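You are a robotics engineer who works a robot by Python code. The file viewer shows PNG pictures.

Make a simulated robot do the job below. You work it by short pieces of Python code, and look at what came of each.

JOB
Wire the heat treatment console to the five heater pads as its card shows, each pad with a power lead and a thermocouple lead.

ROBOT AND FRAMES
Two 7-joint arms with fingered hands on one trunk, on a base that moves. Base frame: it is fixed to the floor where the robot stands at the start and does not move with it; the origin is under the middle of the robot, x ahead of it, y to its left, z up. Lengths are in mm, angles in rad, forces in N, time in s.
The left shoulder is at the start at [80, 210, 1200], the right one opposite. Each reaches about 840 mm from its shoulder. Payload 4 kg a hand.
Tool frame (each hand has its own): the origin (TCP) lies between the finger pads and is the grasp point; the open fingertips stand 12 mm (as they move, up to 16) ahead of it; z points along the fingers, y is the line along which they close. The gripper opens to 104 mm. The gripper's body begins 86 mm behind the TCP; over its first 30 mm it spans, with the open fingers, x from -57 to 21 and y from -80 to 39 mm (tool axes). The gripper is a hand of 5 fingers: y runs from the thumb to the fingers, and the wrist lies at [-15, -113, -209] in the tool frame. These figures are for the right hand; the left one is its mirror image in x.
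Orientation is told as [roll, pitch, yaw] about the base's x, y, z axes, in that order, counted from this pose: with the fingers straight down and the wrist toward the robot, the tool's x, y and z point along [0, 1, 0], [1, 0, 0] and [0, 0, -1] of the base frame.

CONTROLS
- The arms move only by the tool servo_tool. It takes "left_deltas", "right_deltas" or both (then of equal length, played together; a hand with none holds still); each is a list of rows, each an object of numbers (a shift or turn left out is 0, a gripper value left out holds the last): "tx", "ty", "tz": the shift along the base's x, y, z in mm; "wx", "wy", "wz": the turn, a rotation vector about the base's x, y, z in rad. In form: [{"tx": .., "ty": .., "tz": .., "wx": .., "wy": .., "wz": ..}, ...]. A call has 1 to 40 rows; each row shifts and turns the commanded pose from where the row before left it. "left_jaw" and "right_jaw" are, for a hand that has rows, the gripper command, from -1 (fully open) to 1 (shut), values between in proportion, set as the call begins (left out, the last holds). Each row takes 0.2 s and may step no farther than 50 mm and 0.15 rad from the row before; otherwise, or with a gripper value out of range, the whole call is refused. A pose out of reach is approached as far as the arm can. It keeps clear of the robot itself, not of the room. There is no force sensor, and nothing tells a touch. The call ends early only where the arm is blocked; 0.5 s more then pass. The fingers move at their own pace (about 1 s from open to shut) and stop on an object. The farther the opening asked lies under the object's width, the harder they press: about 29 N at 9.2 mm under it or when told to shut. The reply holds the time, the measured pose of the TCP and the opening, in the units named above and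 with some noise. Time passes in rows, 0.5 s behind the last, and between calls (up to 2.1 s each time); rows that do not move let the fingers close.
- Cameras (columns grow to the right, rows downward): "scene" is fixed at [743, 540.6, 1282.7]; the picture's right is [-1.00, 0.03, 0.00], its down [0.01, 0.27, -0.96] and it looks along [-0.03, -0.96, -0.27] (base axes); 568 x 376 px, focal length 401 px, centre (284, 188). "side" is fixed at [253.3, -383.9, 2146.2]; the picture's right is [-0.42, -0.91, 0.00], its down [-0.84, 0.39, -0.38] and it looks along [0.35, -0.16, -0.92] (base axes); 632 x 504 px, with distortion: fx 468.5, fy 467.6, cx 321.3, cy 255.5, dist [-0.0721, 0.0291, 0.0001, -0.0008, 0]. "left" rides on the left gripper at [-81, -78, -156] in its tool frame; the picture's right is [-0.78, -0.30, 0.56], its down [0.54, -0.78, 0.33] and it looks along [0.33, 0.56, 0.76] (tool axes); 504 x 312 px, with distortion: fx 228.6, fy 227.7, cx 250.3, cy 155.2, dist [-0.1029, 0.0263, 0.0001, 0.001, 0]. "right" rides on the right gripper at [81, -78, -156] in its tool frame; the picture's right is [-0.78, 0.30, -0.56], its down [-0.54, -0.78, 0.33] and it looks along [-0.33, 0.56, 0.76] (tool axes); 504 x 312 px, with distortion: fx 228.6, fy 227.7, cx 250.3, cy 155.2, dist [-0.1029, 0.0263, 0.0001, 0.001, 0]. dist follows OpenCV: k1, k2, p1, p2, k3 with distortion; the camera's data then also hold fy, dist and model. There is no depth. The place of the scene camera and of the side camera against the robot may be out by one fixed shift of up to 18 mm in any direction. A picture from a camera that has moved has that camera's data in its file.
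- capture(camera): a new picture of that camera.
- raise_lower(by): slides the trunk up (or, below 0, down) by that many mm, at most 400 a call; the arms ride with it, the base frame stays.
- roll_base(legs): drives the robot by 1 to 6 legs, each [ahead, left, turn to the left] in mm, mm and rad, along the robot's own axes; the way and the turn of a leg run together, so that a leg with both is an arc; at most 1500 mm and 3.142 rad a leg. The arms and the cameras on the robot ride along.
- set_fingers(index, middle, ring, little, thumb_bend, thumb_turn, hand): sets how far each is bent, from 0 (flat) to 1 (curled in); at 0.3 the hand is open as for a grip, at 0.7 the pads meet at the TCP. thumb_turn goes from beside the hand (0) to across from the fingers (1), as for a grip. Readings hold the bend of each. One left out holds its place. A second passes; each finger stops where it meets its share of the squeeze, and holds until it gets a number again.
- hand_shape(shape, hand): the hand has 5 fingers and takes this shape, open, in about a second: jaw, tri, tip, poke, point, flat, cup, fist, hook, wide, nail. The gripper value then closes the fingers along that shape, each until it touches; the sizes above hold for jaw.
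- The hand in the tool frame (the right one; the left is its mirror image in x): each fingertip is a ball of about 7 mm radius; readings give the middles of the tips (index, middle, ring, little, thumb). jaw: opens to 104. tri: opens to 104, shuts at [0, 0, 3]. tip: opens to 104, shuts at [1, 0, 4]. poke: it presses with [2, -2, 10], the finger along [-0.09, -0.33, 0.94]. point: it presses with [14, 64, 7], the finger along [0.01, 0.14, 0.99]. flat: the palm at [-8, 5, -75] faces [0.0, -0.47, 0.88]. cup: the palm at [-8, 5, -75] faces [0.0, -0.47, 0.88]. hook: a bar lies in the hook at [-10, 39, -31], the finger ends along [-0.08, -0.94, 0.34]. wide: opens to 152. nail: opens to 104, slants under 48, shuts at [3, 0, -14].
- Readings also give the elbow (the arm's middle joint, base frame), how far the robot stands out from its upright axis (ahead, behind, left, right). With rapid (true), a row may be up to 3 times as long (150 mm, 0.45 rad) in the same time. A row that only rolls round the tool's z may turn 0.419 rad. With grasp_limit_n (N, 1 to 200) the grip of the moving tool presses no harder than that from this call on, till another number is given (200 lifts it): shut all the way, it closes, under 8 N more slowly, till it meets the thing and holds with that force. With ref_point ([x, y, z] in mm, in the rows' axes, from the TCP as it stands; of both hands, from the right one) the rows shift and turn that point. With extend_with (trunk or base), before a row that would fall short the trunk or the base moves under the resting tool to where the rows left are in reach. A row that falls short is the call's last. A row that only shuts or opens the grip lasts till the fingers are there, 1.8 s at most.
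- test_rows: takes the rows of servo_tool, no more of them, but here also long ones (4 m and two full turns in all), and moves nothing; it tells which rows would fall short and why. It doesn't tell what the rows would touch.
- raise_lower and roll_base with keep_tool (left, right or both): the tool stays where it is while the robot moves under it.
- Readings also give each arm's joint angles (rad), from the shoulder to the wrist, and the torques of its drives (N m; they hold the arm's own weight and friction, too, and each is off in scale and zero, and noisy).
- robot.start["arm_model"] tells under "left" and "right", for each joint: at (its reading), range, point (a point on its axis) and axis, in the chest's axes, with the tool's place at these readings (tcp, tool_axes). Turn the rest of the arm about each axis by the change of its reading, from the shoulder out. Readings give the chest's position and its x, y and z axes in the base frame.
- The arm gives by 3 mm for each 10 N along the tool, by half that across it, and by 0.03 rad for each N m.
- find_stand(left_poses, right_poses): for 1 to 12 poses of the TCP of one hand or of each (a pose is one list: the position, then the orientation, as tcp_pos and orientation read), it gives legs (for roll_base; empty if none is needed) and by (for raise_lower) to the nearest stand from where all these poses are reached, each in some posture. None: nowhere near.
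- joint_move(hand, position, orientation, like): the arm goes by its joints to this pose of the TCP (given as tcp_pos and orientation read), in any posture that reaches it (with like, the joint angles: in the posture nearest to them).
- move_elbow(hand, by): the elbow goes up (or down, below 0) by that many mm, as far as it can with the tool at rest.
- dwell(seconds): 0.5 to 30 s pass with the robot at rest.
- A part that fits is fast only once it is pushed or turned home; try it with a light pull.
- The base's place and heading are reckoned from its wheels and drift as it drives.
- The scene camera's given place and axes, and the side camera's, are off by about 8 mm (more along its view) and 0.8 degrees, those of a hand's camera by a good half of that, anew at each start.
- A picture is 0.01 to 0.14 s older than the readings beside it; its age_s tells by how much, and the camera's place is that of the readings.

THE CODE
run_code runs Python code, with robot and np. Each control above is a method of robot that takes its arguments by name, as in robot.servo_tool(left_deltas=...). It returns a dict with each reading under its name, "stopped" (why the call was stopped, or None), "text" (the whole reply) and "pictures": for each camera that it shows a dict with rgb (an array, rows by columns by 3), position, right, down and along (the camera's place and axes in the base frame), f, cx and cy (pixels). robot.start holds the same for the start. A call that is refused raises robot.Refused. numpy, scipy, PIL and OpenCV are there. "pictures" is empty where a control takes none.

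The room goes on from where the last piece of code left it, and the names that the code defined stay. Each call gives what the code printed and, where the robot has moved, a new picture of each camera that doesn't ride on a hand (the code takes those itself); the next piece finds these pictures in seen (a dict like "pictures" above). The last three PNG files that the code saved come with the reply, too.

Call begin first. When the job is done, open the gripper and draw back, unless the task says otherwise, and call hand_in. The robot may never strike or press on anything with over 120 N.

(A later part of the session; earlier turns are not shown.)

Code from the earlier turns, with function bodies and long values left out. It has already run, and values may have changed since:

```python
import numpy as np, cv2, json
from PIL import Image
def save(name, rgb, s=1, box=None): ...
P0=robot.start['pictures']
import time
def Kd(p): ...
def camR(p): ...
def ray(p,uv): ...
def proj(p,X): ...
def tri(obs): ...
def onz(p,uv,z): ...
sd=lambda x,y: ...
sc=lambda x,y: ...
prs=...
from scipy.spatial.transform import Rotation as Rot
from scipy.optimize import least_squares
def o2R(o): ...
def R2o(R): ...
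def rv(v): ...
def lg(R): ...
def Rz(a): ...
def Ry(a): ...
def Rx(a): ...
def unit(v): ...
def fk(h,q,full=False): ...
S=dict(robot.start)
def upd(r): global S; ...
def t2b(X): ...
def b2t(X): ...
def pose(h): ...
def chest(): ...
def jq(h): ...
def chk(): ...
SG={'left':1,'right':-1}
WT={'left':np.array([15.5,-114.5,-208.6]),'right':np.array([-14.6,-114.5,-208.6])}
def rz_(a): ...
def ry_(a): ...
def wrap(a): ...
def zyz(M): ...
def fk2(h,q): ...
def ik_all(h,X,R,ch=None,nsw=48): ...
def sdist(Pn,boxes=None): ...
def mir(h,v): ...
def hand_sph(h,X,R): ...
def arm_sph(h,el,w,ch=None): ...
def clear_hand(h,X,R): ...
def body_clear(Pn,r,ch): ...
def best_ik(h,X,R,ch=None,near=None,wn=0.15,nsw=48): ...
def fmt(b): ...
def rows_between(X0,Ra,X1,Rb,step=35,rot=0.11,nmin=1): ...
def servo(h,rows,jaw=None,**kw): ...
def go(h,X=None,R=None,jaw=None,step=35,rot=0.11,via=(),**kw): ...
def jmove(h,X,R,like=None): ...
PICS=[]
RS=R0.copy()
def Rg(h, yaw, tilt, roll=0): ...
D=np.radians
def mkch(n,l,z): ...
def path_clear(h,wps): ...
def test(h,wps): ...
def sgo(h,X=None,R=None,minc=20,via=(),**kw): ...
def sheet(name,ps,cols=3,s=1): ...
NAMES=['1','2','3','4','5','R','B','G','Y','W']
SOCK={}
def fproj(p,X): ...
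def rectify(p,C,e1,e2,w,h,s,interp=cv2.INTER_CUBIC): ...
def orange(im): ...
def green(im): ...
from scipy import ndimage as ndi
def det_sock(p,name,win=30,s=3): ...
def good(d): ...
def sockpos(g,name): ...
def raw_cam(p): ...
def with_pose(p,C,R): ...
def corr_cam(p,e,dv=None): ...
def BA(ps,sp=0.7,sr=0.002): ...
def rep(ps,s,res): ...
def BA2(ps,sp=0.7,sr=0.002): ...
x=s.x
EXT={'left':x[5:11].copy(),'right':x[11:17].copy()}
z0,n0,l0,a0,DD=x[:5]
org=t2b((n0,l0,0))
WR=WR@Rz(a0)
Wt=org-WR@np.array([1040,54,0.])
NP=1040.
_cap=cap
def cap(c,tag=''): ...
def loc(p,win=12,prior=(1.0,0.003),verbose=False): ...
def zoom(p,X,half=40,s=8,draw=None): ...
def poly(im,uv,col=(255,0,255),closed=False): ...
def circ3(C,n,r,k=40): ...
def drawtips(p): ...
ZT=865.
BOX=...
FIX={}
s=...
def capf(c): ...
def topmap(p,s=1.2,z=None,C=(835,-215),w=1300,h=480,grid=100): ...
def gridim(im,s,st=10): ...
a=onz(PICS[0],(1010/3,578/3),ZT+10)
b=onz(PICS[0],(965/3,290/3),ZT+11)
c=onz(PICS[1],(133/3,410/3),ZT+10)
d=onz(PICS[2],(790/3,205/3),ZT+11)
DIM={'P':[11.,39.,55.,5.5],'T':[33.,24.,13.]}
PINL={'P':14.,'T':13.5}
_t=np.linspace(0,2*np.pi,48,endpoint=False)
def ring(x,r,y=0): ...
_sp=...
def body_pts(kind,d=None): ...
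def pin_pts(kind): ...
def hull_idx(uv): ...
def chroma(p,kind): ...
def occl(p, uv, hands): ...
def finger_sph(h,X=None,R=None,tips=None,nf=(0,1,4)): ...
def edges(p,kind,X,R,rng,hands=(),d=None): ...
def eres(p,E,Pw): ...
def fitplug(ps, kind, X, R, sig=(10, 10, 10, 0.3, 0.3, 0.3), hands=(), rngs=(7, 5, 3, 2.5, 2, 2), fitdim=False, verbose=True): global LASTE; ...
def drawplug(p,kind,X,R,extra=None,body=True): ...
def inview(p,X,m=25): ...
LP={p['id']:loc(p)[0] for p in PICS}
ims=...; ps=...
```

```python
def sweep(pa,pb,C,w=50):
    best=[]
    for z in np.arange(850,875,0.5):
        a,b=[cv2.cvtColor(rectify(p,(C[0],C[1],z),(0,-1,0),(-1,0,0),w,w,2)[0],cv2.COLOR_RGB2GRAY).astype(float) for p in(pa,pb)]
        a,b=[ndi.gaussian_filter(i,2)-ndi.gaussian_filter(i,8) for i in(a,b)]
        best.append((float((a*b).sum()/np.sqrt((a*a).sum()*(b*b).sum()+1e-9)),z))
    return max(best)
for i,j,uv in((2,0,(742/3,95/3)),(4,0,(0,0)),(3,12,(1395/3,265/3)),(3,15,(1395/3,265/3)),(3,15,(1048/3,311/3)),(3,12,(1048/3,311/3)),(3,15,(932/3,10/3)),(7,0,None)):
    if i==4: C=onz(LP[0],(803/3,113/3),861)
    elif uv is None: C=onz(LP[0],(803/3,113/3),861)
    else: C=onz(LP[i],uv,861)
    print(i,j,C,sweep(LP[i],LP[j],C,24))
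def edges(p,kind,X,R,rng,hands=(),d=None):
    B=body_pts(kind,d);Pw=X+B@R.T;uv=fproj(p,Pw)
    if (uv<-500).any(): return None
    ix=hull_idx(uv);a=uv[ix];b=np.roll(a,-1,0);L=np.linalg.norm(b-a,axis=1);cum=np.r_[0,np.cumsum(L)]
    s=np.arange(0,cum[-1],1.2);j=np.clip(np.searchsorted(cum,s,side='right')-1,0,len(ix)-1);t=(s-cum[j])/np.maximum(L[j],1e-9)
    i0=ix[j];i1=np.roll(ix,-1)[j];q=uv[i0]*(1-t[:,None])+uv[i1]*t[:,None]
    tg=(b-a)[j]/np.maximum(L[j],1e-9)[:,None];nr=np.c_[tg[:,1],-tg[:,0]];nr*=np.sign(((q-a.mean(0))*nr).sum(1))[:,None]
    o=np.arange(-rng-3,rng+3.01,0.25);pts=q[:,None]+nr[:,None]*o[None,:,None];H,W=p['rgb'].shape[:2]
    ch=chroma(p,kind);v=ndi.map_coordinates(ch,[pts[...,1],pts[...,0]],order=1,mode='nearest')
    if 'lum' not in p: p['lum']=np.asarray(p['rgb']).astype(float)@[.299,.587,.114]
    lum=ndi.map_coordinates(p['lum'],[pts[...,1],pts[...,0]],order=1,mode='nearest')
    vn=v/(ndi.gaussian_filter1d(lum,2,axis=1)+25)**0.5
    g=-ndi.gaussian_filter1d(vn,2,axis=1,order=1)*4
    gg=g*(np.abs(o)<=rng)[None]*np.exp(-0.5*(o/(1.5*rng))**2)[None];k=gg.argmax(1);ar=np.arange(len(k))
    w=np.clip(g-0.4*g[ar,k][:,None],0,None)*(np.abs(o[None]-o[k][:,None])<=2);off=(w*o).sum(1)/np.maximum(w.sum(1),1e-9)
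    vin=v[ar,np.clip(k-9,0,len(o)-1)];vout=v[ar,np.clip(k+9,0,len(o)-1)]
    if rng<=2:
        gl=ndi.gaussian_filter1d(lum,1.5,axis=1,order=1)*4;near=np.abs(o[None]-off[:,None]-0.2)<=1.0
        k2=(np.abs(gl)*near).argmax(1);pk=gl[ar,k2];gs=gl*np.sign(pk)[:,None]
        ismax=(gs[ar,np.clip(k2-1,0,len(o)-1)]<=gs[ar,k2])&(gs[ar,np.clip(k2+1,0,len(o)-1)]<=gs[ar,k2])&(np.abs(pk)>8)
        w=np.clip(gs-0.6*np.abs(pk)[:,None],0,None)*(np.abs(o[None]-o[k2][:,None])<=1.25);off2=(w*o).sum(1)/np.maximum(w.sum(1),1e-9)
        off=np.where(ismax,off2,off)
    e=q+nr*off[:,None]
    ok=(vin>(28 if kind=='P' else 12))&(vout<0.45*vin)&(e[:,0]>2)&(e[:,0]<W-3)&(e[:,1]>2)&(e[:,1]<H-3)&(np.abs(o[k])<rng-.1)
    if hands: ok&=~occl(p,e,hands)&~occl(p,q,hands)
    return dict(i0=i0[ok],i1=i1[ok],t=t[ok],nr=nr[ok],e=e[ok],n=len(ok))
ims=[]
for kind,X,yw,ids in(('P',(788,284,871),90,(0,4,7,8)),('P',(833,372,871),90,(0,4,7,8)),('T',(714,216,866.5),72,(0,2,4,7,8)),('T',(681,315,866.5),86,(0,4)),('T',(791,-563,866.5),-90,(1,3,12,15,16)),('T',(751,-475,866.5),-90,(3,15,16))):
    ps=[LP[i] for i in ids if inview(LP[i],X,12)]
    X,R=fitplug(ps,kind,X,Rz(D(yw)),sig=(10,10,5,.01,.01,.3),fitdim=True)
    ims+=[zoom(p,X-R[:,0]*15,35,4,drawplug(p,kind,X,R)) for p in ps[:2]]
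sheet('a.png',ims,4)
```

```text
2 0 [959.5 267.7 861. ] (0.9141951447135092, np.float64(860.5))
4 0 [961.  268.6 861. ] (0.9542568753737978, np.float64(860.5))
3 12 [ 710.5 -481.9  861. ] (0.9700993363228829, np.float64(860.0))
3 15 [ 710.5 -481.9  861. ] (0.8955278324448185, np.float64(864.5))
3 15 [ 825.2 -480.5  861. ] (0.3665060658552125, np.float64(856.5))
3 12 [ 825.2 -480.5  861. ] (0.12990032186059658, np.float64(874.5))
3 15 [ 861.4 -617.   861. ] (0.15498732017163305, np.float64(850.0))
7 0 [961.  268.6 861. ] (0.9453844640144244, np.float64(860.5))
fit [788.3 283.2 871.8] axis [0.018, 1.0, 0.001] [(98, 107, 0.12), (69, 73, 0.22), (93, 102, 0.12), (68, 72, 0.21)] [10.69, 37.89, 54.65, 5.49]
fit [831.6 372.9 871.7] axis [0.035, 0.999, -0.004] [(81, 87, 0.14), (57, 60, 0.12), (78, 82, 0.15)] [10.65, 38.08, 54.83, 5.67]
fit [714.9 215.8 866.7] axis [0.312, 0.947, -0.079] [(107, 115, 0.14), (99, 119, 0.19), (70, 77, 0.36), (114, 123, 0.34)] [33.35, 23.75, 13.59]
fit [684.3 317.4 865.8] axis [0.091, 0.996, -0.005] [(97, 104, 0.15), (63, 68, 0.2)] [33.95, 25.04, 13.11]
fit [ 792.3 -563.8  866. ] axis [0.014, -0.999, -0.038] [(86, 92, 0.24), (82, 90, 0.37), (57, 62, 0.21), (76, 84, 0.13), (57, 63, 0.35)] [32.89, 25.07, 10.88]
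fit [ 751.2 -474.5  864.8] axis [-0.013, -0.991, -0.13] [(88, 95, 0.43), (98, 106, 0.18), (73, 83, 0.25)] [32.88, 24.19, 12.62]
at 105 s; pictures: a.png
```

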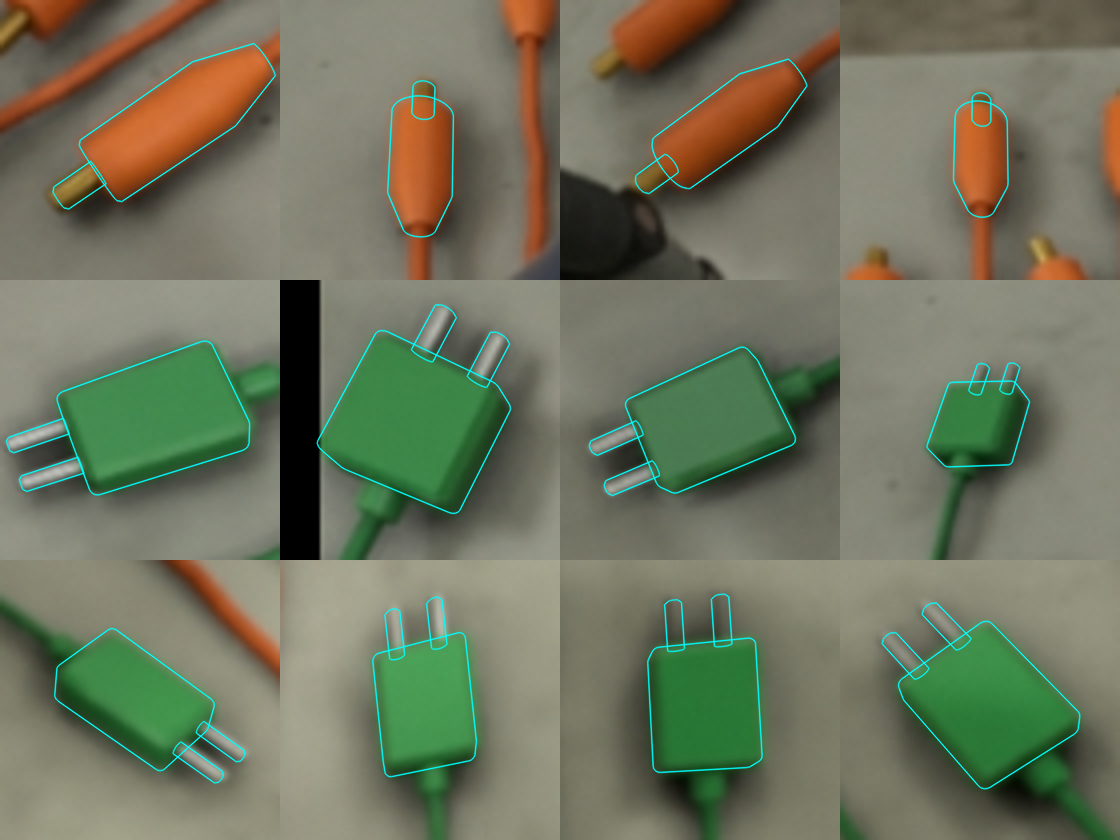

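```python
ZT=860.3;BOX[0]=((605,-860,0),(1290,430,ZT))
DIM={'P':[10.8,38.,54.8,5.5],'T':[33.5,24.6,12.8]};PINL={'P':15.,'T':14.}
CAMT={}
for h in('left','right'):
    L=[(p['tcp'][1].T@(p['position']-p['tcp'][0]),p['tcp'][1].T@camR(p)) for p in PICS if p['cam']==h]
    CAMT[h]=(np.mean([a for a,b in L],0),Rot.from_matrix([b for a,b in L]).mean().as_matrix());print(CAMT[h][0],np.std([a for a,b in L],0).round(2).tolist())
def vcam(h,X,R):
    p=PICS[0];return with_pose({k:p[k] for k in('f','fy','cx','cy','dist')},X+R@CAMT[h][0],R@CAMT[h][1])
def other(h): return 'left' if h=='right' else 'right'
def all_sph(h,X=None,R=None,el=None):
    if X is None: X,R=pose(h);el=b2t(S[h+'_elbow'])
    P1,r1=hand_sph(h,X,R);P2,r2=arm_sph(h,el,X+R@WT[h]);return np.vstack([P1,X,P2]),np.r_[r1,30,r2]
def sph_gap(A,B): return float(np.min(np.linalg.norm(A[0][:,None]-B[0][None],axis=2)-A[1][:,None]-B[1][None]))
def look_cands(h,T,Cs,pix=((380,150),(360,90),(400,220),(300,70),(340,200)),avoid=None,minc=25,ming=30,near=None,wn=0.12,nroll=18,top=1):
    # hand poses which put the camera at one of Cs and show T at a free pixel
    out=[];near=jq(h) if near is None else near;T=np.array(T,float)
    for ic,C in enumerate(Cs):
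        C=np.array(C,float);d=unit(T-C)
        for u in pix:
            v=CAMT[h][1]@unit([(u[0]-250)/220 if h=='left' else (254-u[0])/220,(u[1]-155)/220,1])
            Rb=Rot.align_vectors([d],[v])[0].as_matrix()
            for a in np.arange(nroll)*2*np.pi/nroll:
                R=rv(d*a)@Rb;X=C-R@CAMT[h][0]
                c=min(clear_hand(h,X,R),sdist(X)[0]-35)
                if c<minc: continue
                if avoid is not None:
                    P1,r1=hand_sph(h,X,R)
                    if sph_gap((np.vstack([P1,X]),np.r_[r1,35]),avoid)<ming: continue
                b=best_ik(h,X,R,near=near,wn=wn,nsw=16)
                if b is None or b[2]<0.15: continue
                g=sph_gap(all_sph(h,X,R,b[5]),avoid) if avoid is not None else 99
                if g<ming: continue
                out.append((b[0]+min(c,60)/300,X,R,b,c,g,ic,u))
    out.sort(key=lambda t:-t[0]);return out[:top]
go('left',(780,200,1050));
sgo('right',(800,-200,1000),Rg('right',0,D(30),0),jaw=0.55)
t0=time.time();c=look_cands('left',(780,-200,1020),[(780,30,1030),(780,50,1060)],avoid=all_sph('right'),top=3);print(time.time()-t0)
for k in c: print(round(k[0],2),k[1],fmt(k[3]),k[4:])
print(jq('left').tolist(),jq('right').tolist())
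```

```text
[ -86.9  -79.4 -162.8] [1.07, 0.87, 0.99]
[  79.4  -80.4 -163.6] [1.0, 1.04, 0.94]
0.5101032257080078
0.42 [ 740.6 -123.9  967.5] q=[0.32, 0.2, -0.26, 1.57, 1.14, -1.41, 1.26] m=0.60 cl=102 cb=18 el=[384.0, 84.0, 959.0] (48.562405614306954, 42.889232860216254, 1, (340, 200))
0.37 [ 721.2 -126.7  984.6] q=[0.99, 0.41, -1.18, 1.68, 1.32, -1.32, 1.81] m=0.69 cl=131 cb=88 el=[395.0, 171.0, 978.0] (74.95130591550753, 39.22668875565061, 1, (340, 200))
0.37 [ 764.9 -122.4  958. ] q=[0.31, 0.23, -0.25, 1.41, 1.28, -1.27, 0.8] m=0.74 cl=79 cb=21 el=[396.0, 87.0, 960.0] (33.98424853525512, 35.80038901982533, 1, (340, 200))
[-0.115, 0.583, 0.773, 1.974, -0.045, -1.833, 1.449] [-0.792, 0.695, 0.173, 1.388, -1.002, -1.909, 1.962]
at 108 s; pictures: scene, side
```

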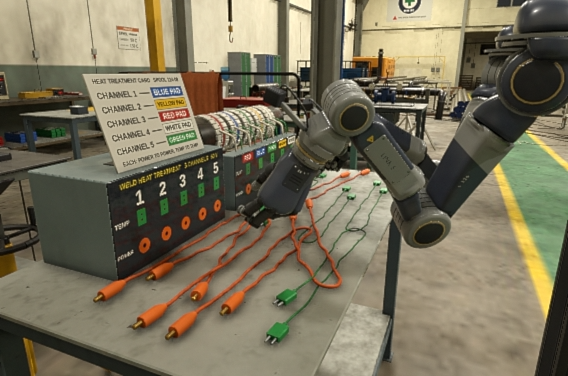

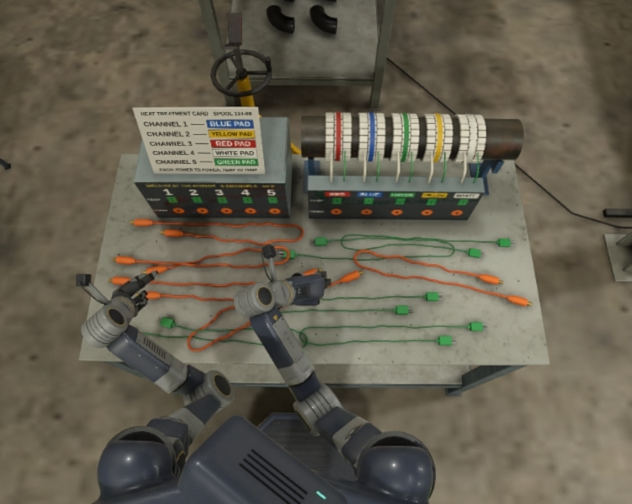

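```python
for h in('left','right'):
    A=[]
    for p in PICS[2:]:
        if p['cam']!=h: continue
        q,det,v=loc(p,prior=(3,0.01))
        X,R=p['tcp'];Cq,Rq=q['position'],camR(q)
        Xc=p['position']-camR(p)@CAMT[h][1].T@CAMT[h][0];Xv=Cq-Rq@CAMT[h][1].T@CAMT[h][0]
        St=p['S'];c=b2t(St['chest position']);Rc=WR.T@np.array(St['chest axes']).T;Xf,Rf=fk(h,St[h+'_joint angles'])
        print(p['id'],len(det),'read-vis',X-Xv,'cam-vis',Xc-Xv,'fk-vis',c+Rc@Xf-Xv,'rot read-cam',lg(R@CAMT[h][1]@camR(p).T)*1000,'cam-vis',-v[3:]*1000)
```

```text
2 10 read-vis [-0.1 -0.5  0.4] cam-vis [-1.1 -0.8 -0. ] fk-vis [-0.6  1.3  1. ] rot read-cam [ 1.7  1.6 -1.9] cam-vis [-1.1  0.4  0.1]
4 8 read-vis [-0.7  0.3  0.8] cam-vis [0.3 0.  1.4] fk-vis [-0.5  1.   1.4] rot read-cam [-0.8  1.6  0.3] cam-vis [-1.   1.6 -1. ]
5 7 read-vis [1.5 0.4 0.2] cam-vis [-0.1 -0.9 -0.7] fk-vis [-0.4  2.1  0. ] rot read-cam [ 1.2 -0.3  2. ] cam-vis [3.5 3.9 2.8]
6 7 read-vis [-0.  -0.1 -0.4] cam-vis [ 0.3 -1.3 -0.5] fk-vis [-0.7  1.4  0.1] rot read-cam [-0.4  0.1  0.9] cam-vis [ 0.3 -1.3 -0.7]
7 4 read-vis [-1.2  0.1  0. ] cam-vis [ 0.2  0.7 -0.7] fk-vis [-2.7  0.5  0.6] rot read-cam [-2.1 -0.8 -1.4] cam-vis [ 1.  -3.4 -0.7]
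8 6 read-vis [ 0.3  1.1 -0.4] cam-vis [-0.5  0.4 -0.1] fk-vis [-1.8  2.6  1.9] rot read-cam [-0.5 -1.  -0.8] cam-vis [ 0.  -0.1 -0.4]
9 5 read-vis [0.  0.3 0.2] cam-vis [ 0.2 -0.2 -0.1] fk-vis [-0.4  0.9  1.6] rot read-cam [-0.6  0.9 -0.7] cam-vis [ 3.  -1.4  2.1]
10 9 read-vis [-0.2 -0.5  0.7] cam-vis [-0.2 -0.4  0.5] fk-vis [-2.5  2.3  0.3] rot read-cam [0.4 0.  2.7] cam-vis [-0.2 -1.1 -1.3]
11 8 read-vis [-0.3 -0.7 -0.8] cam-vis [0.2 0.8 1.7] fk-vis [-1.9  1.8  1.2] rot read-cam [-1.  -0.7 -0.7] cam-vis [-0.6  2.3 -0.1]
3 5 read-vis [ 0.6  0.1 -0.5] cam-vis [-0.2 -0.2  0.7] fk-vis [-1.1  1.5  0.9] rot read-cam [-0.5 -0.9 -0.3] cam-vis [ 0.9 -0.5 -0.4]
12 5 read-vis [0.4 1.8 0.5] cam-vis [-1.9  0.7 -0.4] fk-vis [-1.8  1.8  1. ] rot read-cam [-0.7 -1.1  1.4] cam-vis [ 1.5 -2.5  1.2]
13 4 read-vis [-0.8  1.1  0.6] cam-vis [0.  0.4 0.4] fk-vis [-1.4  1.4  2.8] rot read-cam [-0.   3.4 -1.3] cam-vis [-2.7  3.3 -3.6]
14 6 read-vis [-0.4 -0.2 -0.6] cam-vis [ 1.1 -1.2 -0.8] fk-vis [-1.9  1.9  1.1] rot read-cam [-0.2  0.7 -0.2] cam-vis [-0.  -2.9 -0.8]
15 6 read-vis [-0.3  1.  -0.4] cam-vis [ 0.3  0.4 -0.2] fk-vis [-1.7  2.3  1.3] rot read-cam [-0.4  0.9 -0. ] cam-vis [ 0.7 -0.2  1. ]
16 2 read-vis [-0.2  0.8  0. ] cam-vis [-1.3  0.2  0.1] fk-vis [-2.4  3.3  0.4] rot read-cam [-1.2  1.4  3. ] cam-vis [-1.1  1.5 -1.8]
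17 3 read-vis [ 1.5 -0.6 -1.6] cam-vis [1.  0.6 0.2] fk-vis [-1.7  2.   2. ] rot read-cam [-0.9 -0.5  0.1] cam-vis [-1.5  1.7 -2.9]
18 7 read-vis [ 0.3 -0.  -2. ] cam-vis [-0.   0.  -0.6] fk-vis [-1.3  1.9  1.5] rot read-cam [ 0.2 -0.7 -0.2] cam-vis [-1.4 -1.4  0.9]
19 6 read-vis [-1.2 -0.   1.3] cam-vis [ 0.3  0.1 -0.8] fk-vis [-1.7  1.1  1.5] rot read-cam [ 2.  -1.1 -1.7] cam-vis [1.9 1.8 1.9]
at 108 s; pictures: none, as the robot has not moved
```

```python
CMD={}
def sync(h=None):
    for k in([h] if h else('left','right')): CMD[k]=pose(k)
sync()
def go(h,X=None,R=None,jaw=None,step=35,rot=0.11,via=(),hold=0,tol=4,**kw):
    X0,Ra=CMD[h];X=X0 if X is None else np.array(X,float);R=Ra if R is None else R;rows=[]
    for Xv,Rv in list(via)+[(X,R)]:
        rows+=rows_between(X0,Ra,Xv,Rv,step,rot);X0,Ra=np.array(Xv,float),Rv
    r=servo(h,rows+[{}]*hold,jaw,**kw);Xm,Rm=pose(h);e=np.linalg.norm(Xm-X);er=np.linalg.norm(lg(Rm@R.T));CMD[h]=(X.copy(),R.copy())
    if r.get('stopped') or 'short' in r['text']:
        print([l for l in r['text'].split('\n') if not l.startswith(('left_','right_','chest','stands','robot x','trunk','clock'))]);sync(h);raise Exception('move did not finish')
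    if e>tol or er>0.03: print('go',h,'off by',Xm-X,round(er,3))
    return r
def jmove(h,X,R,like=None):
    a=dict(hand=h,position=[float(v) for v in t2b(X)],orientation=[float(v) for v in R2o(WR@R)])
    if like is not None: a['like']=[float(v) for v in like]
    r=upd(robot.joint_move(**a));Xm,Rm=pose(h);CMD[h]=(np.array(X,float),R.copy())
    if np.linalg.norm(Xm-X)>5 or r.get('stopped'): print('jmove off',Xm-X);sync(h);raise Exception('jmove did not finish')
    return r
def path_gap(h,wps):
    A=all_sph(other(h));X0,Ra=CMD[h];m=1e9
    for X,R in wps:
        X=np.array(X,float);w=lg(R@Ra.T)
        for t in np.linspace(0,1,15):
            Xi=X0+(X-X0)*t;P1,r1=hand_sph(h,Xi,rv(w*t)@Ra);m=min(m,sph_gap((np.vstack([P1,Xi]),np.r_[r1,30]),A))
        X0,Ra=X,R
    return m
def sgo(h,X=None,R=None,minc=20,ming=20,via=(),**kw):
    X0,Ra=CMD[h];X=X0 if X is None else np.array(X,float);R=Ra if R is None else R
    wps=list(via)+[(X,R)]
    c=path_clear(h,wps);g=path_gap(h,wps)
    if c<minc or g<ming: raise Exception('path clearance %.0f gap %.0f'%(c,g))
    t=test(h,wps)
    if 'every row is in reach' not in t['text']: raise Exception(t['text'][:600])
    return go(h,X,R,via=via,**kw)
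def elb(h): return b2t(S[h+'_elbow'])
def state():
    for h in('left','right'): print(h,pose(h)[0],np.round(jq(h),2).tolist(),'el',elb(h),'w',S[h+'_gripper_width'])
    print('chest',chest()[0])
sgo('right',(800,-280,1000))
c=look_cands('left',(780,-270,1020),[(780,10,1030),(800,20,1000),(800,20,1060)],avoid=all_sph('right'),ming=50,top=3)
for k in c: print(round(k[0],2),k[1],fmt(k[3]),k[4:])
sgo('left',c[0][1],c[0][2]);state()
def drawgrid(h,p):
    X,R=CMD[h]
    def d(im,tf):
        for dz in(-11,0,20,40): poly(im,tf([X+[dn,0,dz] for dn in(-80,-40,0,40)]),(0,255,255))
        for dn in(-60,-40,-20,0,20): poly(im,tf([X+[dn,0,dz] for dz in(-11,40)]),(0,255,255))
    return d
ims=[]
p=cap('left');ims.append(zoom(p,CMD['right'][0]+[-20,0,30],80,4,drawgrid('right',p)))
upd(robot.hand_shape(shape='tip',hand='right'));go('right',jaw=0.55,hold=4)
p=cap('left');ims.append(zoom(p,CMD['right'][0]+[-20,0,30],80,4,drawgrid('right',p)))
print(p['position']);sheet('a.png',ims,2)
```

```text
0.4 [ 733.8 -153.4  983.1] q=[0.77, 0.41, -1.0, 1.57, 1.34, -1.29, 1.66] m=0.71 cl=119 cb=76 el=[417.0, 155.0, 977.0] (69.80588238974087, 69.92634034890705, 2, (340, 200))
0.38 [ 719.5 -163.   980.6] q=[0.78, 0.39, -1.03, 1.47, 1.54, -1.34, 1.83] m=0.66 cl=99 cb=73 el=[412.0, 152.0, 975.0] (61.10229892852476, 66.9902122160513, 1, (340, 200))
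0.37 [ 690.2 -154.8  958.3] q=[0.83, 0.38, -1.08, 1.62, 1.27, -1.46, 1.88] m=0.55 cl=120 cb=74 el=[404.0, 153.0, 974.0] (54.06112537208526, 94.06712789151035, 0, (400, 220))
left [ 735.6 -154.8  982.6] [-0.68, 0.38, 0.92, 1.56, 0.81, -1.75, 1.41] el [417.8 -10.6 973.3] w 37.3
right [ 801.6 -282.  1000.3] [-0.67, 0.57, 0.21, 1.59, -0.97, -1.84, 1.8] el [ 457.9 -262.4  994.8] w 24.1
chest [ 270.5 -144.5 1258.3]
[ 802.    19.1 1056.3]
at 115 s; pictures: scene, side, a.png
```

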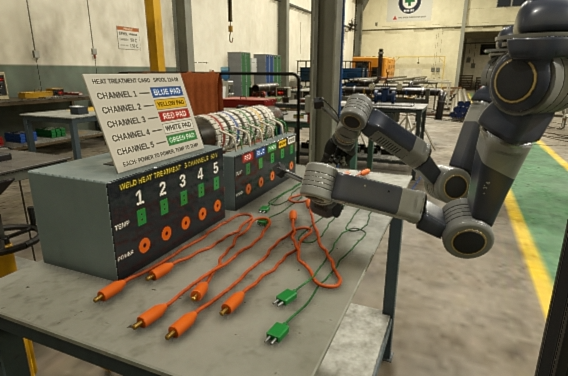

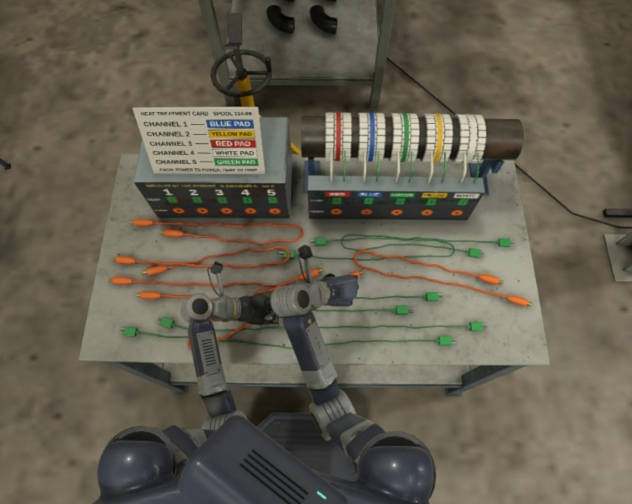

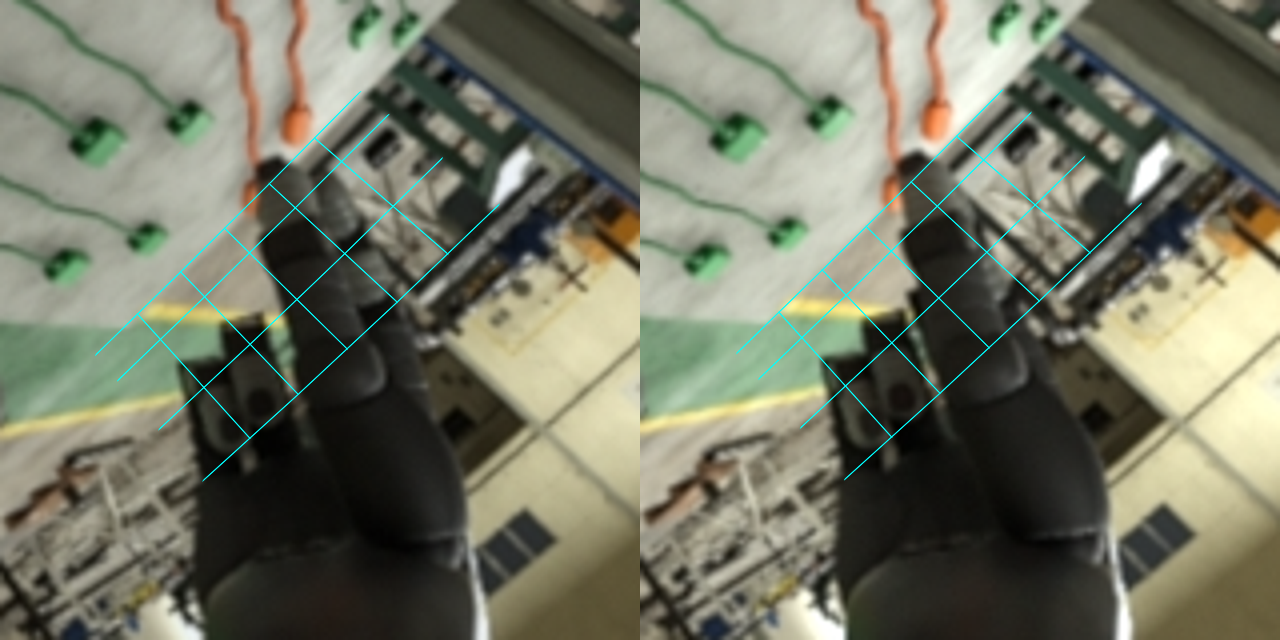

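```python
for p in PICS[:20]: LP[p['id']]=loc(p,prior=(0.8,0.002))[0]
PATCH={}
for k in NAMES:
    l=SOCK['P'+k][1]
    PATCH['P'+k]=(l,910,42,42);PATCH['T'+k]=(l,975,34,42)
    PATCH['L'+k]=(l,1015,34,38) if k in '12345' else (l,1010,74,28)
for i,l in enumerate((225,160,95,30,-35,-95)): PATCH['H%d'%i]=(l,1048,60,20)
PATCH['tc']=(252,975,44,18);PATCH['pc']=(252,910,44,18);PATCH['tp']=(-215,975,44,18);PATCH['pp']=(-215,910,44,18)
def handmask(p):
    # rough outline of the own hand in the picture
    m=np.zeros((312,504),np.uint8);pl_=np.array([[0,205],[55,203],[125,148],[165,116],[190,116],[238,130],[262,170],[262,200],[276,220],[272,245],[225,264],[175,245],[160,280],[128,312],[0,312]])
    if p['cam']=='right': pl_=np.c_[497-pl_[:,0],pl_[:,1]-3];pl_[[0,-1],0]=504;pl_[[-2,-1],1]=312
    cv2.fillPoly(m,[pl_.astype(np.int32)],1);return m
REF={}
def build_ref(ps):
    for k,(l,z,w,h) in PATCH.items():
        C=np.array([NP,l,z])
        for p in ps:
            v=p['position']-C;d=np.linalg.norm(v);cs=-v[0]/d
            im,X,uv=rectify(p,C,(0,-1,0),(0,0,-1),w+8,h+8,3)
            if uv[...,0].min()<1 or uv[...,0].max()>502 or uv[...,1].min()<1 or uv[...,1].max()>310: continue
            if handmask(p)[uv[...,1].astype(int),uv[...,0].astype(int)].any(): continue
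            J=np.array([uv[uv.shape[0]//2,-1]-uv[uv.shape[0]//2,0],uv[-1,uv.shape[1]//2]-uv[0,uv.shape[1]//2]])/[[w+8],[h+8]]
            q=np.linalg.svd(J)[1][1]*(1 if p['cam']=='left' else 0.75)
            if k not in REF or q>REF[k]['q']: REF[k]=dict(q=q,im=im.astype(np.float32),id=p['id'])
build_ref([LP[i] for i in range(2,20) if i not in(5,)])
print({k:(v['id'],round(v['q'],2)) for k,v in REF.items()})
PN={k:NP for k in PATCH}
def unproj_plane(p,uv,n):
    K,d=Kd(p);x=cv2.undistortPoints(uv.reshape(-1,1,2).astype(np.float64),K,d)[:,0];v=np.c_[x,np.ones(len(x))]@camR(p).T
    return (p['position']+v*((n-p['position'][0])/v[:,0])[:,None]).reshape(uv.shape[:-1]+(3,))
def match(p,k,rng=3,up=3):
    l,z,w,h=PATCH[k];C=np.array([PN[k],l,z]);v=p['position']-C;d=np.linalg.norm(v)
    if k not in REF or -v[0]/d<0.16 or d>560: return None
    cs=fproj(p,C+np.array([[0,a*w/2,b*h/2] for a in(-1,1) for b in(-1,1)]));lo=np.floor(cs.min(0)).astype(int);hi=np.ceil(cs.max(0)).astype(int)
    c0=fproj(p,C[None])[0]
    if not(4<c0[0]<499 and 4<c0[1]<307) or (hi-lo).max()>160: return None
    xs=np.arange(lo[0]*up,hi[0]*up+1)/up;ys=np.arange(lo[1]*up,hi[1]*up+1)/up;uv=np.stack(np.meshgrid(xs,ys),-1)
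    X=unproj_plane(p,uv,PN[k]);a=((l-X[...,1])+(w+8)/2)*3-.5;b=((z-X[...,2])+(h+8)/2)*3-.5
    T=cv2.remap(REF[k]['im'],a.astype(np.float32),b.astype(np.float32),cv2.INTER_LINEAR,borderMode=cv2.BORDER_REPLICATE)
    T=cv2.GaussianBlur(T,(0,0),up*(0.5 if p['cam']=='left' else 0.8))
    m=(np.abs(X[...,1]-l)<w/2)&(np.abs(X[...,2]-z)<h/2)&(uv[...,0]>2)&(uv[...,0]<501)&(uv[...,1]>2)&(uv[...,1]<309)
    if m.sum()<up*up*40: return None
    xs=np.arange((lo[0]-rng)*up,(hi[0]+rng)*up+1)/up;ys=np.arange((lo[1]-rng)*up,(hi[1]+rng)*up+1)/up;g=np.stack(np.meshgrid(xs,ys),-1).astype(np.float32)
    if 'f32' not in p: p['f32']=np.asarray(p['rgb']).astype(np.float32)
    I=cv2.remap(p['f32'],g[...,0],g[...,1],cv2.INTER_CUBIC,borderMode=cv2.BORDER_REPLICATE)
    r=cv2.matchTemplate(I,T,cv2.TM_CCOEFF_NORMED,mask=np.repeat(m[...,None],3,2).astype(np.float32));r=np.nan_to_num(r,nan=-1,posinf=-1,neginf=-1)
    y,x=np.unravel_index(r.argmax(),r.shape)
    if not(0<x<r.shape[1]-1 and 0<y<r.shape[0]-1): return None
    gx=(r[y,x+1]-r[y,x-1])/2;gy=(r[y+1,x]-r[y-1,x])/2
    Hs=np.array([[r[y,x+1]-2*r[y,x]+r[y,x-1],0],[0,r[y+1,x]-2*r[y,x]+r[y-1,x]]]);Hs[0,1]=Hs[1,0]=(r[y+1,x+1]-r[y+1,x-1]-r[y-1,x+1]+r[y-1,x-1])/4
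    if np.linalg.det(Hs)<=0: return None
    o=np.clip(-np.linalg.solve(Hs,[gx,gy]),-1.5,1.5)
    return dict(name=k,X=C,uv=c0+(np.array([x,y])+o)/up-rng,ncc=float(r[y,x]))
def loc2(p,rng=4,prior=(0.8,0.002),th=0.93,verbose=True,skip=(),focus=None):
    C,R=p['position'],camR(p);v=np.zeros(6);q=p
    for rg in(rng,2):
        M=[m for m in(match(q,k,rg) for k in PATCH if k not in skip) if m and m['ncc']>(th if rg==2 else th-0.05)]
        if len(M)<1:
            if verbose: print('loc2',p['cam'],'no match')
            q=dict(p);q['M']=[];return q
        Xs=np.array([m['X'] for m in M]);U=np.array([m['uv'] for m in M]);sg=np.array([0.1+2.5*(1-m['ncc']) for m in M])[:,None]
        if focus is not None: sg=sg*(1+np.linalg.norm(Xs-focus,axis=1)[:,None]/150)
        f=lambda v:np.r_[((fproj(with_pose(p,C+v[:3],rv(v[3:])@R),Xs)-U)/sg).ravel(),v[:3]/prior[0],v[3:]/prior[1]]
        v=least_squares(f,v,loss='soft_l1',x_scale=[1,1,1,.003,.003,.003]).x
        q=with_pose(p,C+v[:3],rv(v[3:])@R)
    e=np.linalg.norm(fproj(q,Xs)-U,axis=1);q['M']=M;q['dv']=v
    if verbose: print('loc2',p['cam'],len(M),' '.join(m['name'] for m in M) if len(M)<9 else '','med %.2f max %.2f'%(np.median(e),e.max()),v[:3],v[3:]*1000)
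    return q
t0=time.time();Q=[loc2(p) for p in PICS[2:20]];print(time.time()-t0)
for k in PATCH:
    ob=[(q,m['uv']) for q in Q for m in q['M'] if m['name']==k]
    if len(ob)>=3:
        X,e=tri(ob);print(k,len(ob),X-[NP,*PATCH[k][:2]],end='; ')
im=np.zeros((220*3//2,1000*3//2,3),np.uint8)
for k,r in REF.items():
    l,z,w,h=PATCH[k];t=cv2.resize(r['im'],None,fx=.5,fy=.5,interpolation=cv2.INTER_AREA).clip(0,255);x=int((300-l-(w+8)/2)*1.5);y=int((1080-z-(h+8)/2)*1.5);im[y:y+t.shape[0],x:x+t.shape[1]]=t
save('a.png',im)
```

```text
{'P1': (10, np.float64(0.5)), 'T1': (7, np.float64(0.65)), 'L1': (7, np.float64(0.79)), 'P2': (2, np.float64(0.46)), 'T2': (7, np.float64(0.72)), 'L2': (7, np.float64(0.89)), 'P3': (6, np.float64(0.54)), 'T3': (6, np.float64(0.77)), 'L3': (6, np.float64(0.98)), 'P4': (11, np.float64(0.51)), 'T4': (11, np.float64(0.7)), 'L4': (9, np.float64(0.89)), 'P5': (8, np.float64(0.5)), 'T5': (11, np.float64(0.7)), 'L5': (11, np.float64(0.89)), 'PR': (19, np.float64(0.38)), 'TR': (19, np.float64(0.52)), 'LR': (17, np.float64(0.64)), 'PB': (14, np.float64(0.42)), 'TB': (14, np.float64(0.6)), 'LB': (14, np.float64(0.73)), 'PG': (13, np.float64(0.4)), 'TG': (13, np.float64(0.55)), 'LG': (13, np.float64(0.65)), 'PY': (18, np.float64(0.39)), 'TY': (18, np.float64(0.49)), 'LY': (18, np.float64(0.56)), 'PW': (15, np.float64(0.27)), 'TW': (15, np.float64(0.34)), 'LW': (15, np.float64(0.38)), 'H0': (10, np.float64(0.89)), 'H1': (7, np.float64(1.02)), 'H2': (6, np.float64(1.29)), 'H3': (4, np.float64(1.09)), 'H4': (9, np.float64(1.09)), 'H5': (11, np.float64(1.06)), 'tc': (10, np.float64(0.68)), 'pc': (10, np.float64(0.52)), 'tp': (11, np.float64(0.55)), 'pp': (16, np.float64(0.38))}
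loc2 left 21  med 0.09 max 0.67 [1.3 0.3 0.2] [2.  0.5 0.7]
loc2 right 13  med 0.10 max 0.62 [ 0.3  0.1 -0.8] [-0.9 -0.   0.9]
loc2 left 17  med 0.13 max 1.16 [ 0.3  0.1 -1.2] [0.4 1.5 0.7]
loc2 left 17  med 0.10 max 0.62 [0.3 0.4 0.9] [ 0.9 -1.  -0.1]
loc2 left 19  med 0.04 max 0.59 [-0.2  1.1  0.2] [-0.3  0.4  0.9]
loc2 left 10  med 0.06 max 0.11 [-0.5 -0.6  0.5] [-1.5  0.1  0.7]
loc2 left 19  med 0.07 max 0.43 [ 0.5 -0.2  0.1] [-0.4 -0.  -0.2]
loc2 left 12  med 0.17 max 0.78 [ 0.5  0.1 -0.1] [-1.2  1.  -2.2]
loc2 left 23  med 0.07 max 0.40 [-0.1  0.1 -0.5] [0.7 0.5 1.5]
loc2 left 16  med 0.11 max 0.61 [-0.  -0.7 -1.7] [-0.  -0.8 -0. ]
loc2 right 12  med 0.14 max 0.34 [ 1.4 -0.6  0.5] [-0.9 -0.4 -0.3]
loc2 right 14  med 0.13 max 0.43 [-0.  -0.3  0.3] [-0.2  0.7  0.7]
loc2 right 17  med 0.11 max 0.35 [-0.7  1.2  0.5] [-0.7  1.3  1.4]
loc2 right 9  med 0.04 max 0.09 [-0.3 -0.4  0.3] [-0.3  0.5 -0.6]
loc2 right 14  med 0.11 max 0.20 [1.3 0.6 0.1] [-0.7 -0.2  0.8]
loc2 right 8 P4 P5 L5 PR LR PB TB tp med 0.14 max 0.23 [-0.3 -0.  -0.4] [-1.4  0.1  1.1]
loc2 right 14  med 0.07 max 0.24 [-0.2 -0.2  0.1] [0.5 0.1 0. ]
loc2 right 13  med 0.13 max 0.26 [-0.3 -0.2  1. ] [-0.5 -0.4 -0.5]
49.354506492614746
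P1 6 [-0.2 -0.1  0.5]; T1 6 [-0.1 -0.   0. ]; L1 6 [ 0.   0.1 -0.1]; P2 4 [-0.1  0.   0.2]; T2 7 [-0.   0.   0.1]; L2 7 [-0.  0.  0.]; P3 9 [ 0.   0.1 -0.2]; T3 7 [-0.1  0.1  0.1]; L3 9 [-0.   0.  -0.1]; P4 9 [ 0.2 -0.1 -0.1]; T4 5 [ 0.1  0.  -0.1]; L4 10 [ 0.  -0.2  0.3]; P5 8 [ 0.  -0.1 -0.1]; T5 7 [ 0.1 -0.1 -0.2]; L5 11 [-0.   0.2 -0. ]; PR 9 [-0.   0.2 -0. ]; TR 6 [-0.   0.   0.3]; LR 11 [-0.  -0.1 -0. ]; PB 10 [ 0.  -0.  -0.1]; TB 8 [-0.1 -0.1  0.1]; LB 8 [-0.   0.1 -0. ]; TG 6 [-0.1 -0.1  0. ]; LG 6 [-0.1  0.  -0. ]; PY 6 [-0.1 -0.   0.2]; TY 5 [0.1 0.  0. ]; LY 5 [-0.   0.  -0.1]; PW 4 [-0.3  0.3  0.5]; LW 3 [ 0.4 -0.4 -0.3]; H0 6 [ 0.  -0.1  0. ]; H1 6 [-0.   0.1 -0. ]; H2 6 [-0.  -0.1 -0.1]; H3 9 [-0.2  0.2  0.1]; H4 9 [-0.  -0.4  0.4]; H5 9 [ 0.1  0.1 -0. ]; tc 5 [ 0.2  0.  -0. ]; pc 4 [ 0.8  0.3 -0.7]; tp 8 [0.1 0.  0. ]; pp 4 [ 0.9  0.2 -0.7];
at 115 s; pictures: a.png
```

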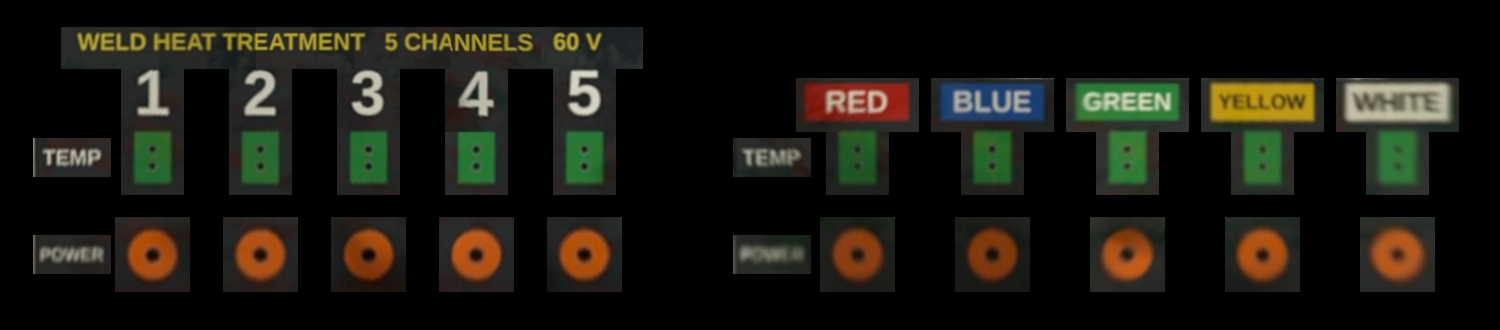

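```python
for k in('pc','pp'): PATCH.pop(k,None);REF.pop(k,None)
def symm(ims):
    a=np.mean(ims,0);return ((a+a[::-1]+a[:,::-1]+a[::-1,::-1])/4).astype(np.float32)
Pt=symm([REF[k]['im'] for k in('P1','P2','P4','P5')]);Tt=symm([REF[k]['im'] for k in('T1','T2','T3','T5')])
Tt[:10]=Tt[10:11];Tt[-10:]=Tt[-11:-10]
for k in NAMES: REF['P'+k]['im']=Pt;REF['T'+k]['im']=Tt
def basepose():
    x,y,a=S['robot x, y, heading'];X=b2t((x,y,0));return X[0],X[1],wrap(a-np.arctan2(WR[1,0],WR[0,0]))
BN=320.
def base_to(l,n=None,a=0.):
    n0,l0,a0=basepose();n=BN if n is None else n;d=Rz(-a0)@[n-n0,l-l0,0]
    da=float(a-a0) if abs(a-a0)>0.015 else 0.
    if np.linalg.norm(d)<4 and da==0: return
    t=S['clock'];r=upd(robot.roll_base(legs=[[float(d[0]),float(d[1]),da]]));upd(robot.dwell(seconds=0.5));sync()
    print('base',np.round(basepose(),3).tolist(),'dt %.1f'%(S['clock']-t))
def reframe(qs,ps):
    # shift the table frame so that the located cameras qs agree with the readings ps
    global WR,Wt
    A=[];B=[]
    for q,p in zip(qs,ps):
        for m in q['M']:
            Xc=(m['X']-q['position'])@camR(q);A.append(m['X']);B.append(p['position']+camR(p)@Xc)
    A=np.array(A);B=np.array(B);ca=A.mean(0)
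    ya=np.mean([lg(camR(p)@camR(q).T)[2] for q,p in zip(qs,ps) if len(q['M'])>=4] or [0.])*0.7
    t=B.mean(0)-ca;t[2]*=0.3
    cb={h:(t2b(CMD[h][0]),WR@CMD[h][1]) for h in CMD}
    org=t2b(ca+t);WR=WR@Rz(ya);Wt=org-WR@ca
    for h in CMD: CMD[h]=(b2t(cb[h][0]),WR.T@cb[h][1])
    print('reframe',t,'yaw %.4f'%ya)
def reloc(hs,rng=8):
    ps=[cap(h) for h in hs];qs=[loc2(p,rng=rng,prior=(3,0.005)) for p in ps];k=[i for i,q in enumerate(qs) if len(q['M'])>=3]
    if k: reframe([qs[i] for i in k],[ps[i] for i in k])
    else: print('reloc failed')
TILT={'P':D(30),'T':D(37)};GRIP={'P':22.,'T':18.};GH={'P':12.6,'T':7.6};HZ={'P':10.9,'T':6.4}
GT=np.array([0,-0.3,3.7])
def grasp_pose(h,kind,X,yaw,tilt=None,grip=None,roll=0.):
    R=Rg(h,yaw,TILT[kind] if tilt is None else tilt,roll);G=np.array([X[0],X[1],ZT+GH[kind]])-Rz(yaw)[:,0]*(GRIP[kind] if grip is None else grip)
    return G-R@GT,R
def park_pose(h):
    n,l,a=basepose();return np.array([n+400,l+SG[h]*400,1080.]),Rg(h,-SG[h]*D(20),D(45),-SG[h]*D(45))
for h in('left','right'): print(fmt(best_ik(h,*park_pose(h))))
sgo('left',(740,100,1050),ming=10)
sgo('left',*park_pose('left'));sgo('right',*park_pose('right'))
state()
X,R=grasp_pose('left','P',(868,-218),D(-68));print(fmt(best_ik('left',X,R,mkch(320,-200,1258),near=jq('left'))))
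for dl in(100,150,200,250,300):
    R=Rg('left',0,D(30),-D(15));print(dl,fmt(best_ik('left',np.array([1016,dl,913]),R,mkch(320,0,1258),near=jq('left'))))
```

```text
q=[0.04, 1.84, 1.76, 1.93, -1.28, -1.68, -0.19] m=0.33 cl=350 cb=129 el=[638.0, 58.0, 1340.0]
q=[0.05, 1.83, 1.76, 1.9, -1.28, -1.68, -0.18] m=0.33 cl=351 cb=129 el=[637.0, -347.0, 1338.0]
go left off by [ 2.9  0.  -3.6] 0.006
left [ 669.5  251.3 1078.4] [1.6, 0.78, -0.8, 1.92, 1.16, -1.83, 1.59] el [ 328.8  268.5 1035.9] w 37.3
right [ 666.7 -544.7 1082. ] [0.02, 1.48, 1.5, 1.91, -0.99, -2.02, -0.03] el [ 644.4 -340.3 1227.3] w 20.8
chest [ 268.2 -144.8 1256.9]
q=[0.52, 0.65, -1.45, 1.55, 0.04, -1.05, 1.65] m=0.96 cl=111 cb=103 el=[543.0, 119.0, 1017.0]
100 q=[-0.04, 1.1, -1.02, 0.68, 0.27, -1.43, 2.48] m=0.52 cl=93 cb=114 el=[661.0, 219.0, 1114.0]
150 q=[0.12, 1.1, -1.13, 0.79, 0.34, -1.42, 2.45] m=0.55 cl=93 cb=127 el=[656.0, 263.0, 1113.0]
200 q=[0.27, 1.1, -1.22, 0.86, 0.4, -1.38, 2.42] m=0.58 cl=93 cb=141 el=[648.0, 301.0, 1117.0]
250 q=[0.37, 1.07, -1.18, 0.9, 0.36, -1.35, 2.32] m=0.66 cl=93 cb=146 el=[633.0, 325.0, 1108.0]
300 q=[0.46, 1.05, -1.12, 0.9, 0.33, -1.31, 2.21] m=0.70 cl=93 cb=150 el=[618.0, 343.0, 1101.0]
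at 122 s; pictures: scene, side
```

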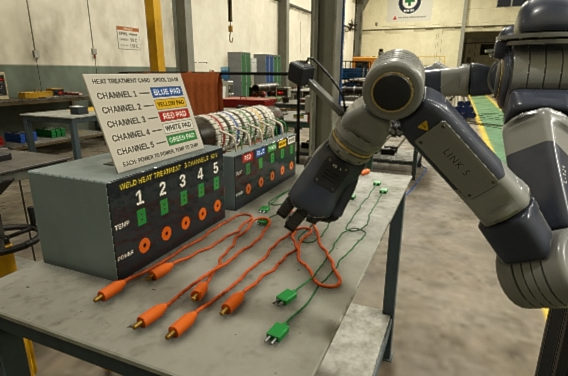

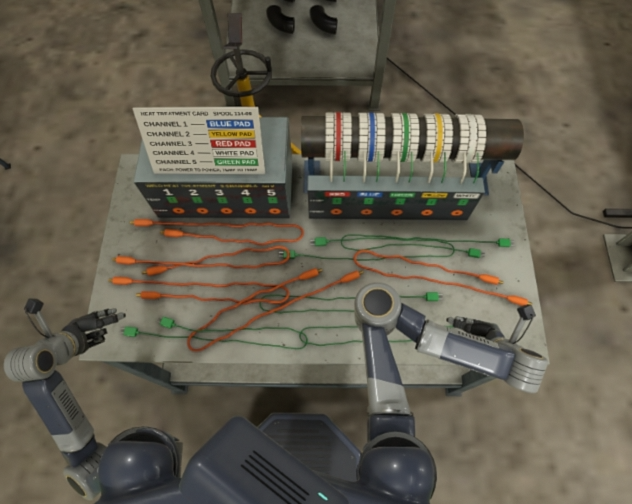

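```python
def fkw(h,q,ch=None):
    c,Rc=ch if ch is not None else chest();X,R,el,w=fk2(h,q);return c+Rc@X,Rc@R,c+Rc@el,c+Rc@w
def jpath(h,q1,q0=None):
    q0=jq(h) if q0 is None else q0;A=all_sph(other(h));ch=chest();c=1e9;g=1e9;zmin=1e9
    for t in np.linspace(0,1,25):
        X,R,el,w=fkw(h,q0+(q1-q0)*t,ch);B=all_sph(h,X,R,el);c=min(c,np.min(sdist(B[0])-B[1]));g=min(g,sph_gap(B,A));zmin=min(zmin,X[2])
    return round(float(c)),round(float(g)),round(float(zmin))
QN=np.array([0.6,0.75,-0.5,1.4,0.5,-1.35,1.0])
def nat_ik(h,X,R,ch=None,near=None,wn=0.2):
    ch=ch if ch is not None else chest();best=None
    for m,q,el,w in ik_all(h,X,R,ch,48):
        if q[5]>0 or q[1]<0: continue
        Pn,r=arm_sph(h,el,w,ch);cl=float(np.min(sdist(Pn)-r));cb=body_clear(Pn[4:],r[4:],ch)
        sc_=min(m,0.5)+min(cl-70,0)/60+min(cb-40,0)/60-0.15*abs(q[2]+0.7)
        if near is not None: sc_-=wn*np.linalg.norm(q-near)
        if best is None or sc_>best[0]: best=(sc_,q,m,cl,cb,el)
    return best
def jgo(h,X,R,q=None,minc=15,ming=15):
    if q is None: q=nat_ik(h,X,R)[1]
    c,g,z=jpath(h,q)
    if c<minc or g<ming: raise Exception('joint path clearance %d gap %d zmin %d'%(c,g,z))
    r=jmove(h,X,R,q)
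    if np.abs(jq(h)-q).max()>0.3: print('posture differs',np.round(jq(h),2).tolist(),np.round(q,2).tolist())
    return r
def park_pose(h):
    n,l,a=basepose();return np.array([n+400,l+SG[h]*370,1080.]),Rz(-SG[h]*D(35))@RS
def park(h): jgo(h,*park_pose(h))
for h in('right','left'):
    b=nat_ik(h,*park_pose(h));print(fmt(b),jpath(h,b[1]));park(h)
base_to(-200);state()
```

```text
q=[1.48, 1.04, -0.94, 1.81, 1.45, -1.68, -0.48] m=0.33 cl=289 cb=202 el=[351.0, -606.0, 1097.0] (190, 304, 1080)
q=[1.49, 1.04, -0.94, 1.83, 1.45, -1.68, -0.47] m=0.33 cl=286 cb=207 el=[353.0, 320.0, 1095.0] (187, 304, 1078)
base [317.391, -199.457, -0.006] dt 2.1
left [ 721.9  169.1 1080.1] [1.54, 1.09, -1.01, 1.83, 1.5, -1.62, -0.47] el [ 395.2  272.2 1112. ] w 37.3
right [ 722.1 -569.7 1079.1] [1.51, 1.08, -0.99, 1.82, 1.48, -1.64, -0.47] el [ 395.7 -669.1 1105.9] w 20.8
chest [ 323.3 -198.4 1258.2]
at 133 s; pictures: scene, side
```

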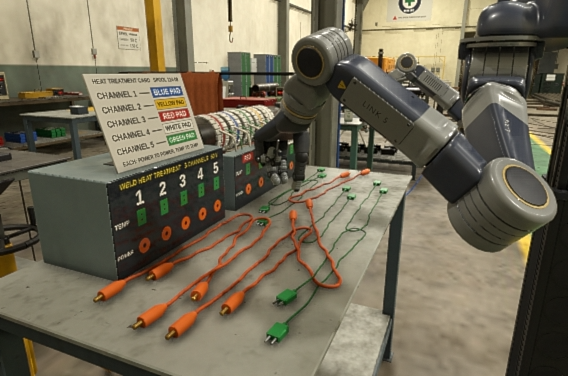

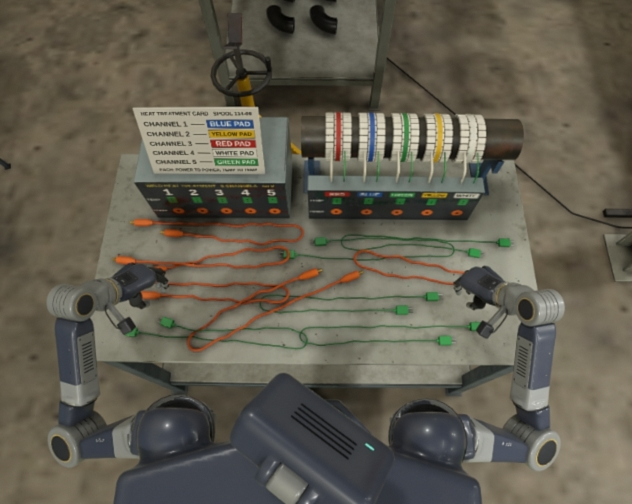

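```python
SHAPE={'P':'tri','T':'tip'}
def hover(h,kind,X,yaw,up=45,jaw=0.15,joint=True,**kw):
    if S[h+'_shape']!=SHAPE[kind]: upd(robot.hand_shape(shape=SHAPE[kind],hand=h))
    Xg,R=grasp_pose(h,kind,X,yaw,**kw)
    if joint:
        b=nat_ik(h,Xg+[0,0,50],R);print(fmt(b));b2=nat_ik(h,Xg+[0,0,130],R,near=b[1],wn=1);jgo(h,Xg+[0,0,130],R,b2[1])
    sgo(h,Xg+[0,0,up],R,jaw=jaw,hold=3,minc=5)
def see_on_table(h,kind,X,yaw,useloc=True):
    p=cap(h);q=loc2(p,rng=6,prior=(1.5,0.003)) if useloc else p
    Xp,Rp=fitplug([p],kind,(X[0],X[1],ZT+HZ[kind]),Rz(yaw),sig=(10,10,0.3,.01,.02,.3),hands=[finger_sph(h)],rngs=(10,7,5,3,2,2))
    yaw=np.arctan2(Rp[1,0],Rp[0,0]);print('yaw',round(np.degrees(yaw),1))
    return Xp,yaw,p,Rp
hover('left','P',(868,-218),D(-68))
Xp,yw,p,Rp=see_on_table('left','P',(868,-218),D(-68))
def view2(p,kind,X,R,name='a.png'):
    a=cv2.resize(np.asarray(p['rgb']),None,fx=1.5,fy=1.5,interpolation=cv2.INTER_CUBIC);b=zoom(p,X-R[:,0]*15,46,5,drawplug(p,kind,X,R))
    o=np.zeros((468,756+460,3),np.uint8);o[:,:756]=a;o[:460,756:]=b;save(name,o)
view2(p,'P',Xp,Rp);state()
```

```text
q=[0.31, 0.45, -0.97, 1.66, -0.03, -1.21, 1.32] m=0.80 cl=96 cb=53 el=[512.0, 66.0, 983.0]
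loc2 left 18  med 0.08 max 0.30 [-1.4 -1.6 -1.7] [ 0.6 -0.9  1.4]
fit [ 866.6 -216.1  871.2] axis [0.367, -0.93, -0.007] [(56, 115, 0.18)] 
yaw -68.5
left [ 859.  -197.   921.3] [0.28, 0.4, -0.9, 1.67, -0.05, -1.19, 1.27] el [498.8  53.8 979.9] w 43.5
right [ 721.9 -571.3 1079.3] [1.51, 1.08, -0.99, 1.83, 1.49, -1.64, -0.47] el [ 395.5 -669.  1104.8] w 20.8
chest [ 323.1 -200.  1258.2]
at 138 s; pictures: scene, side, a.png
```

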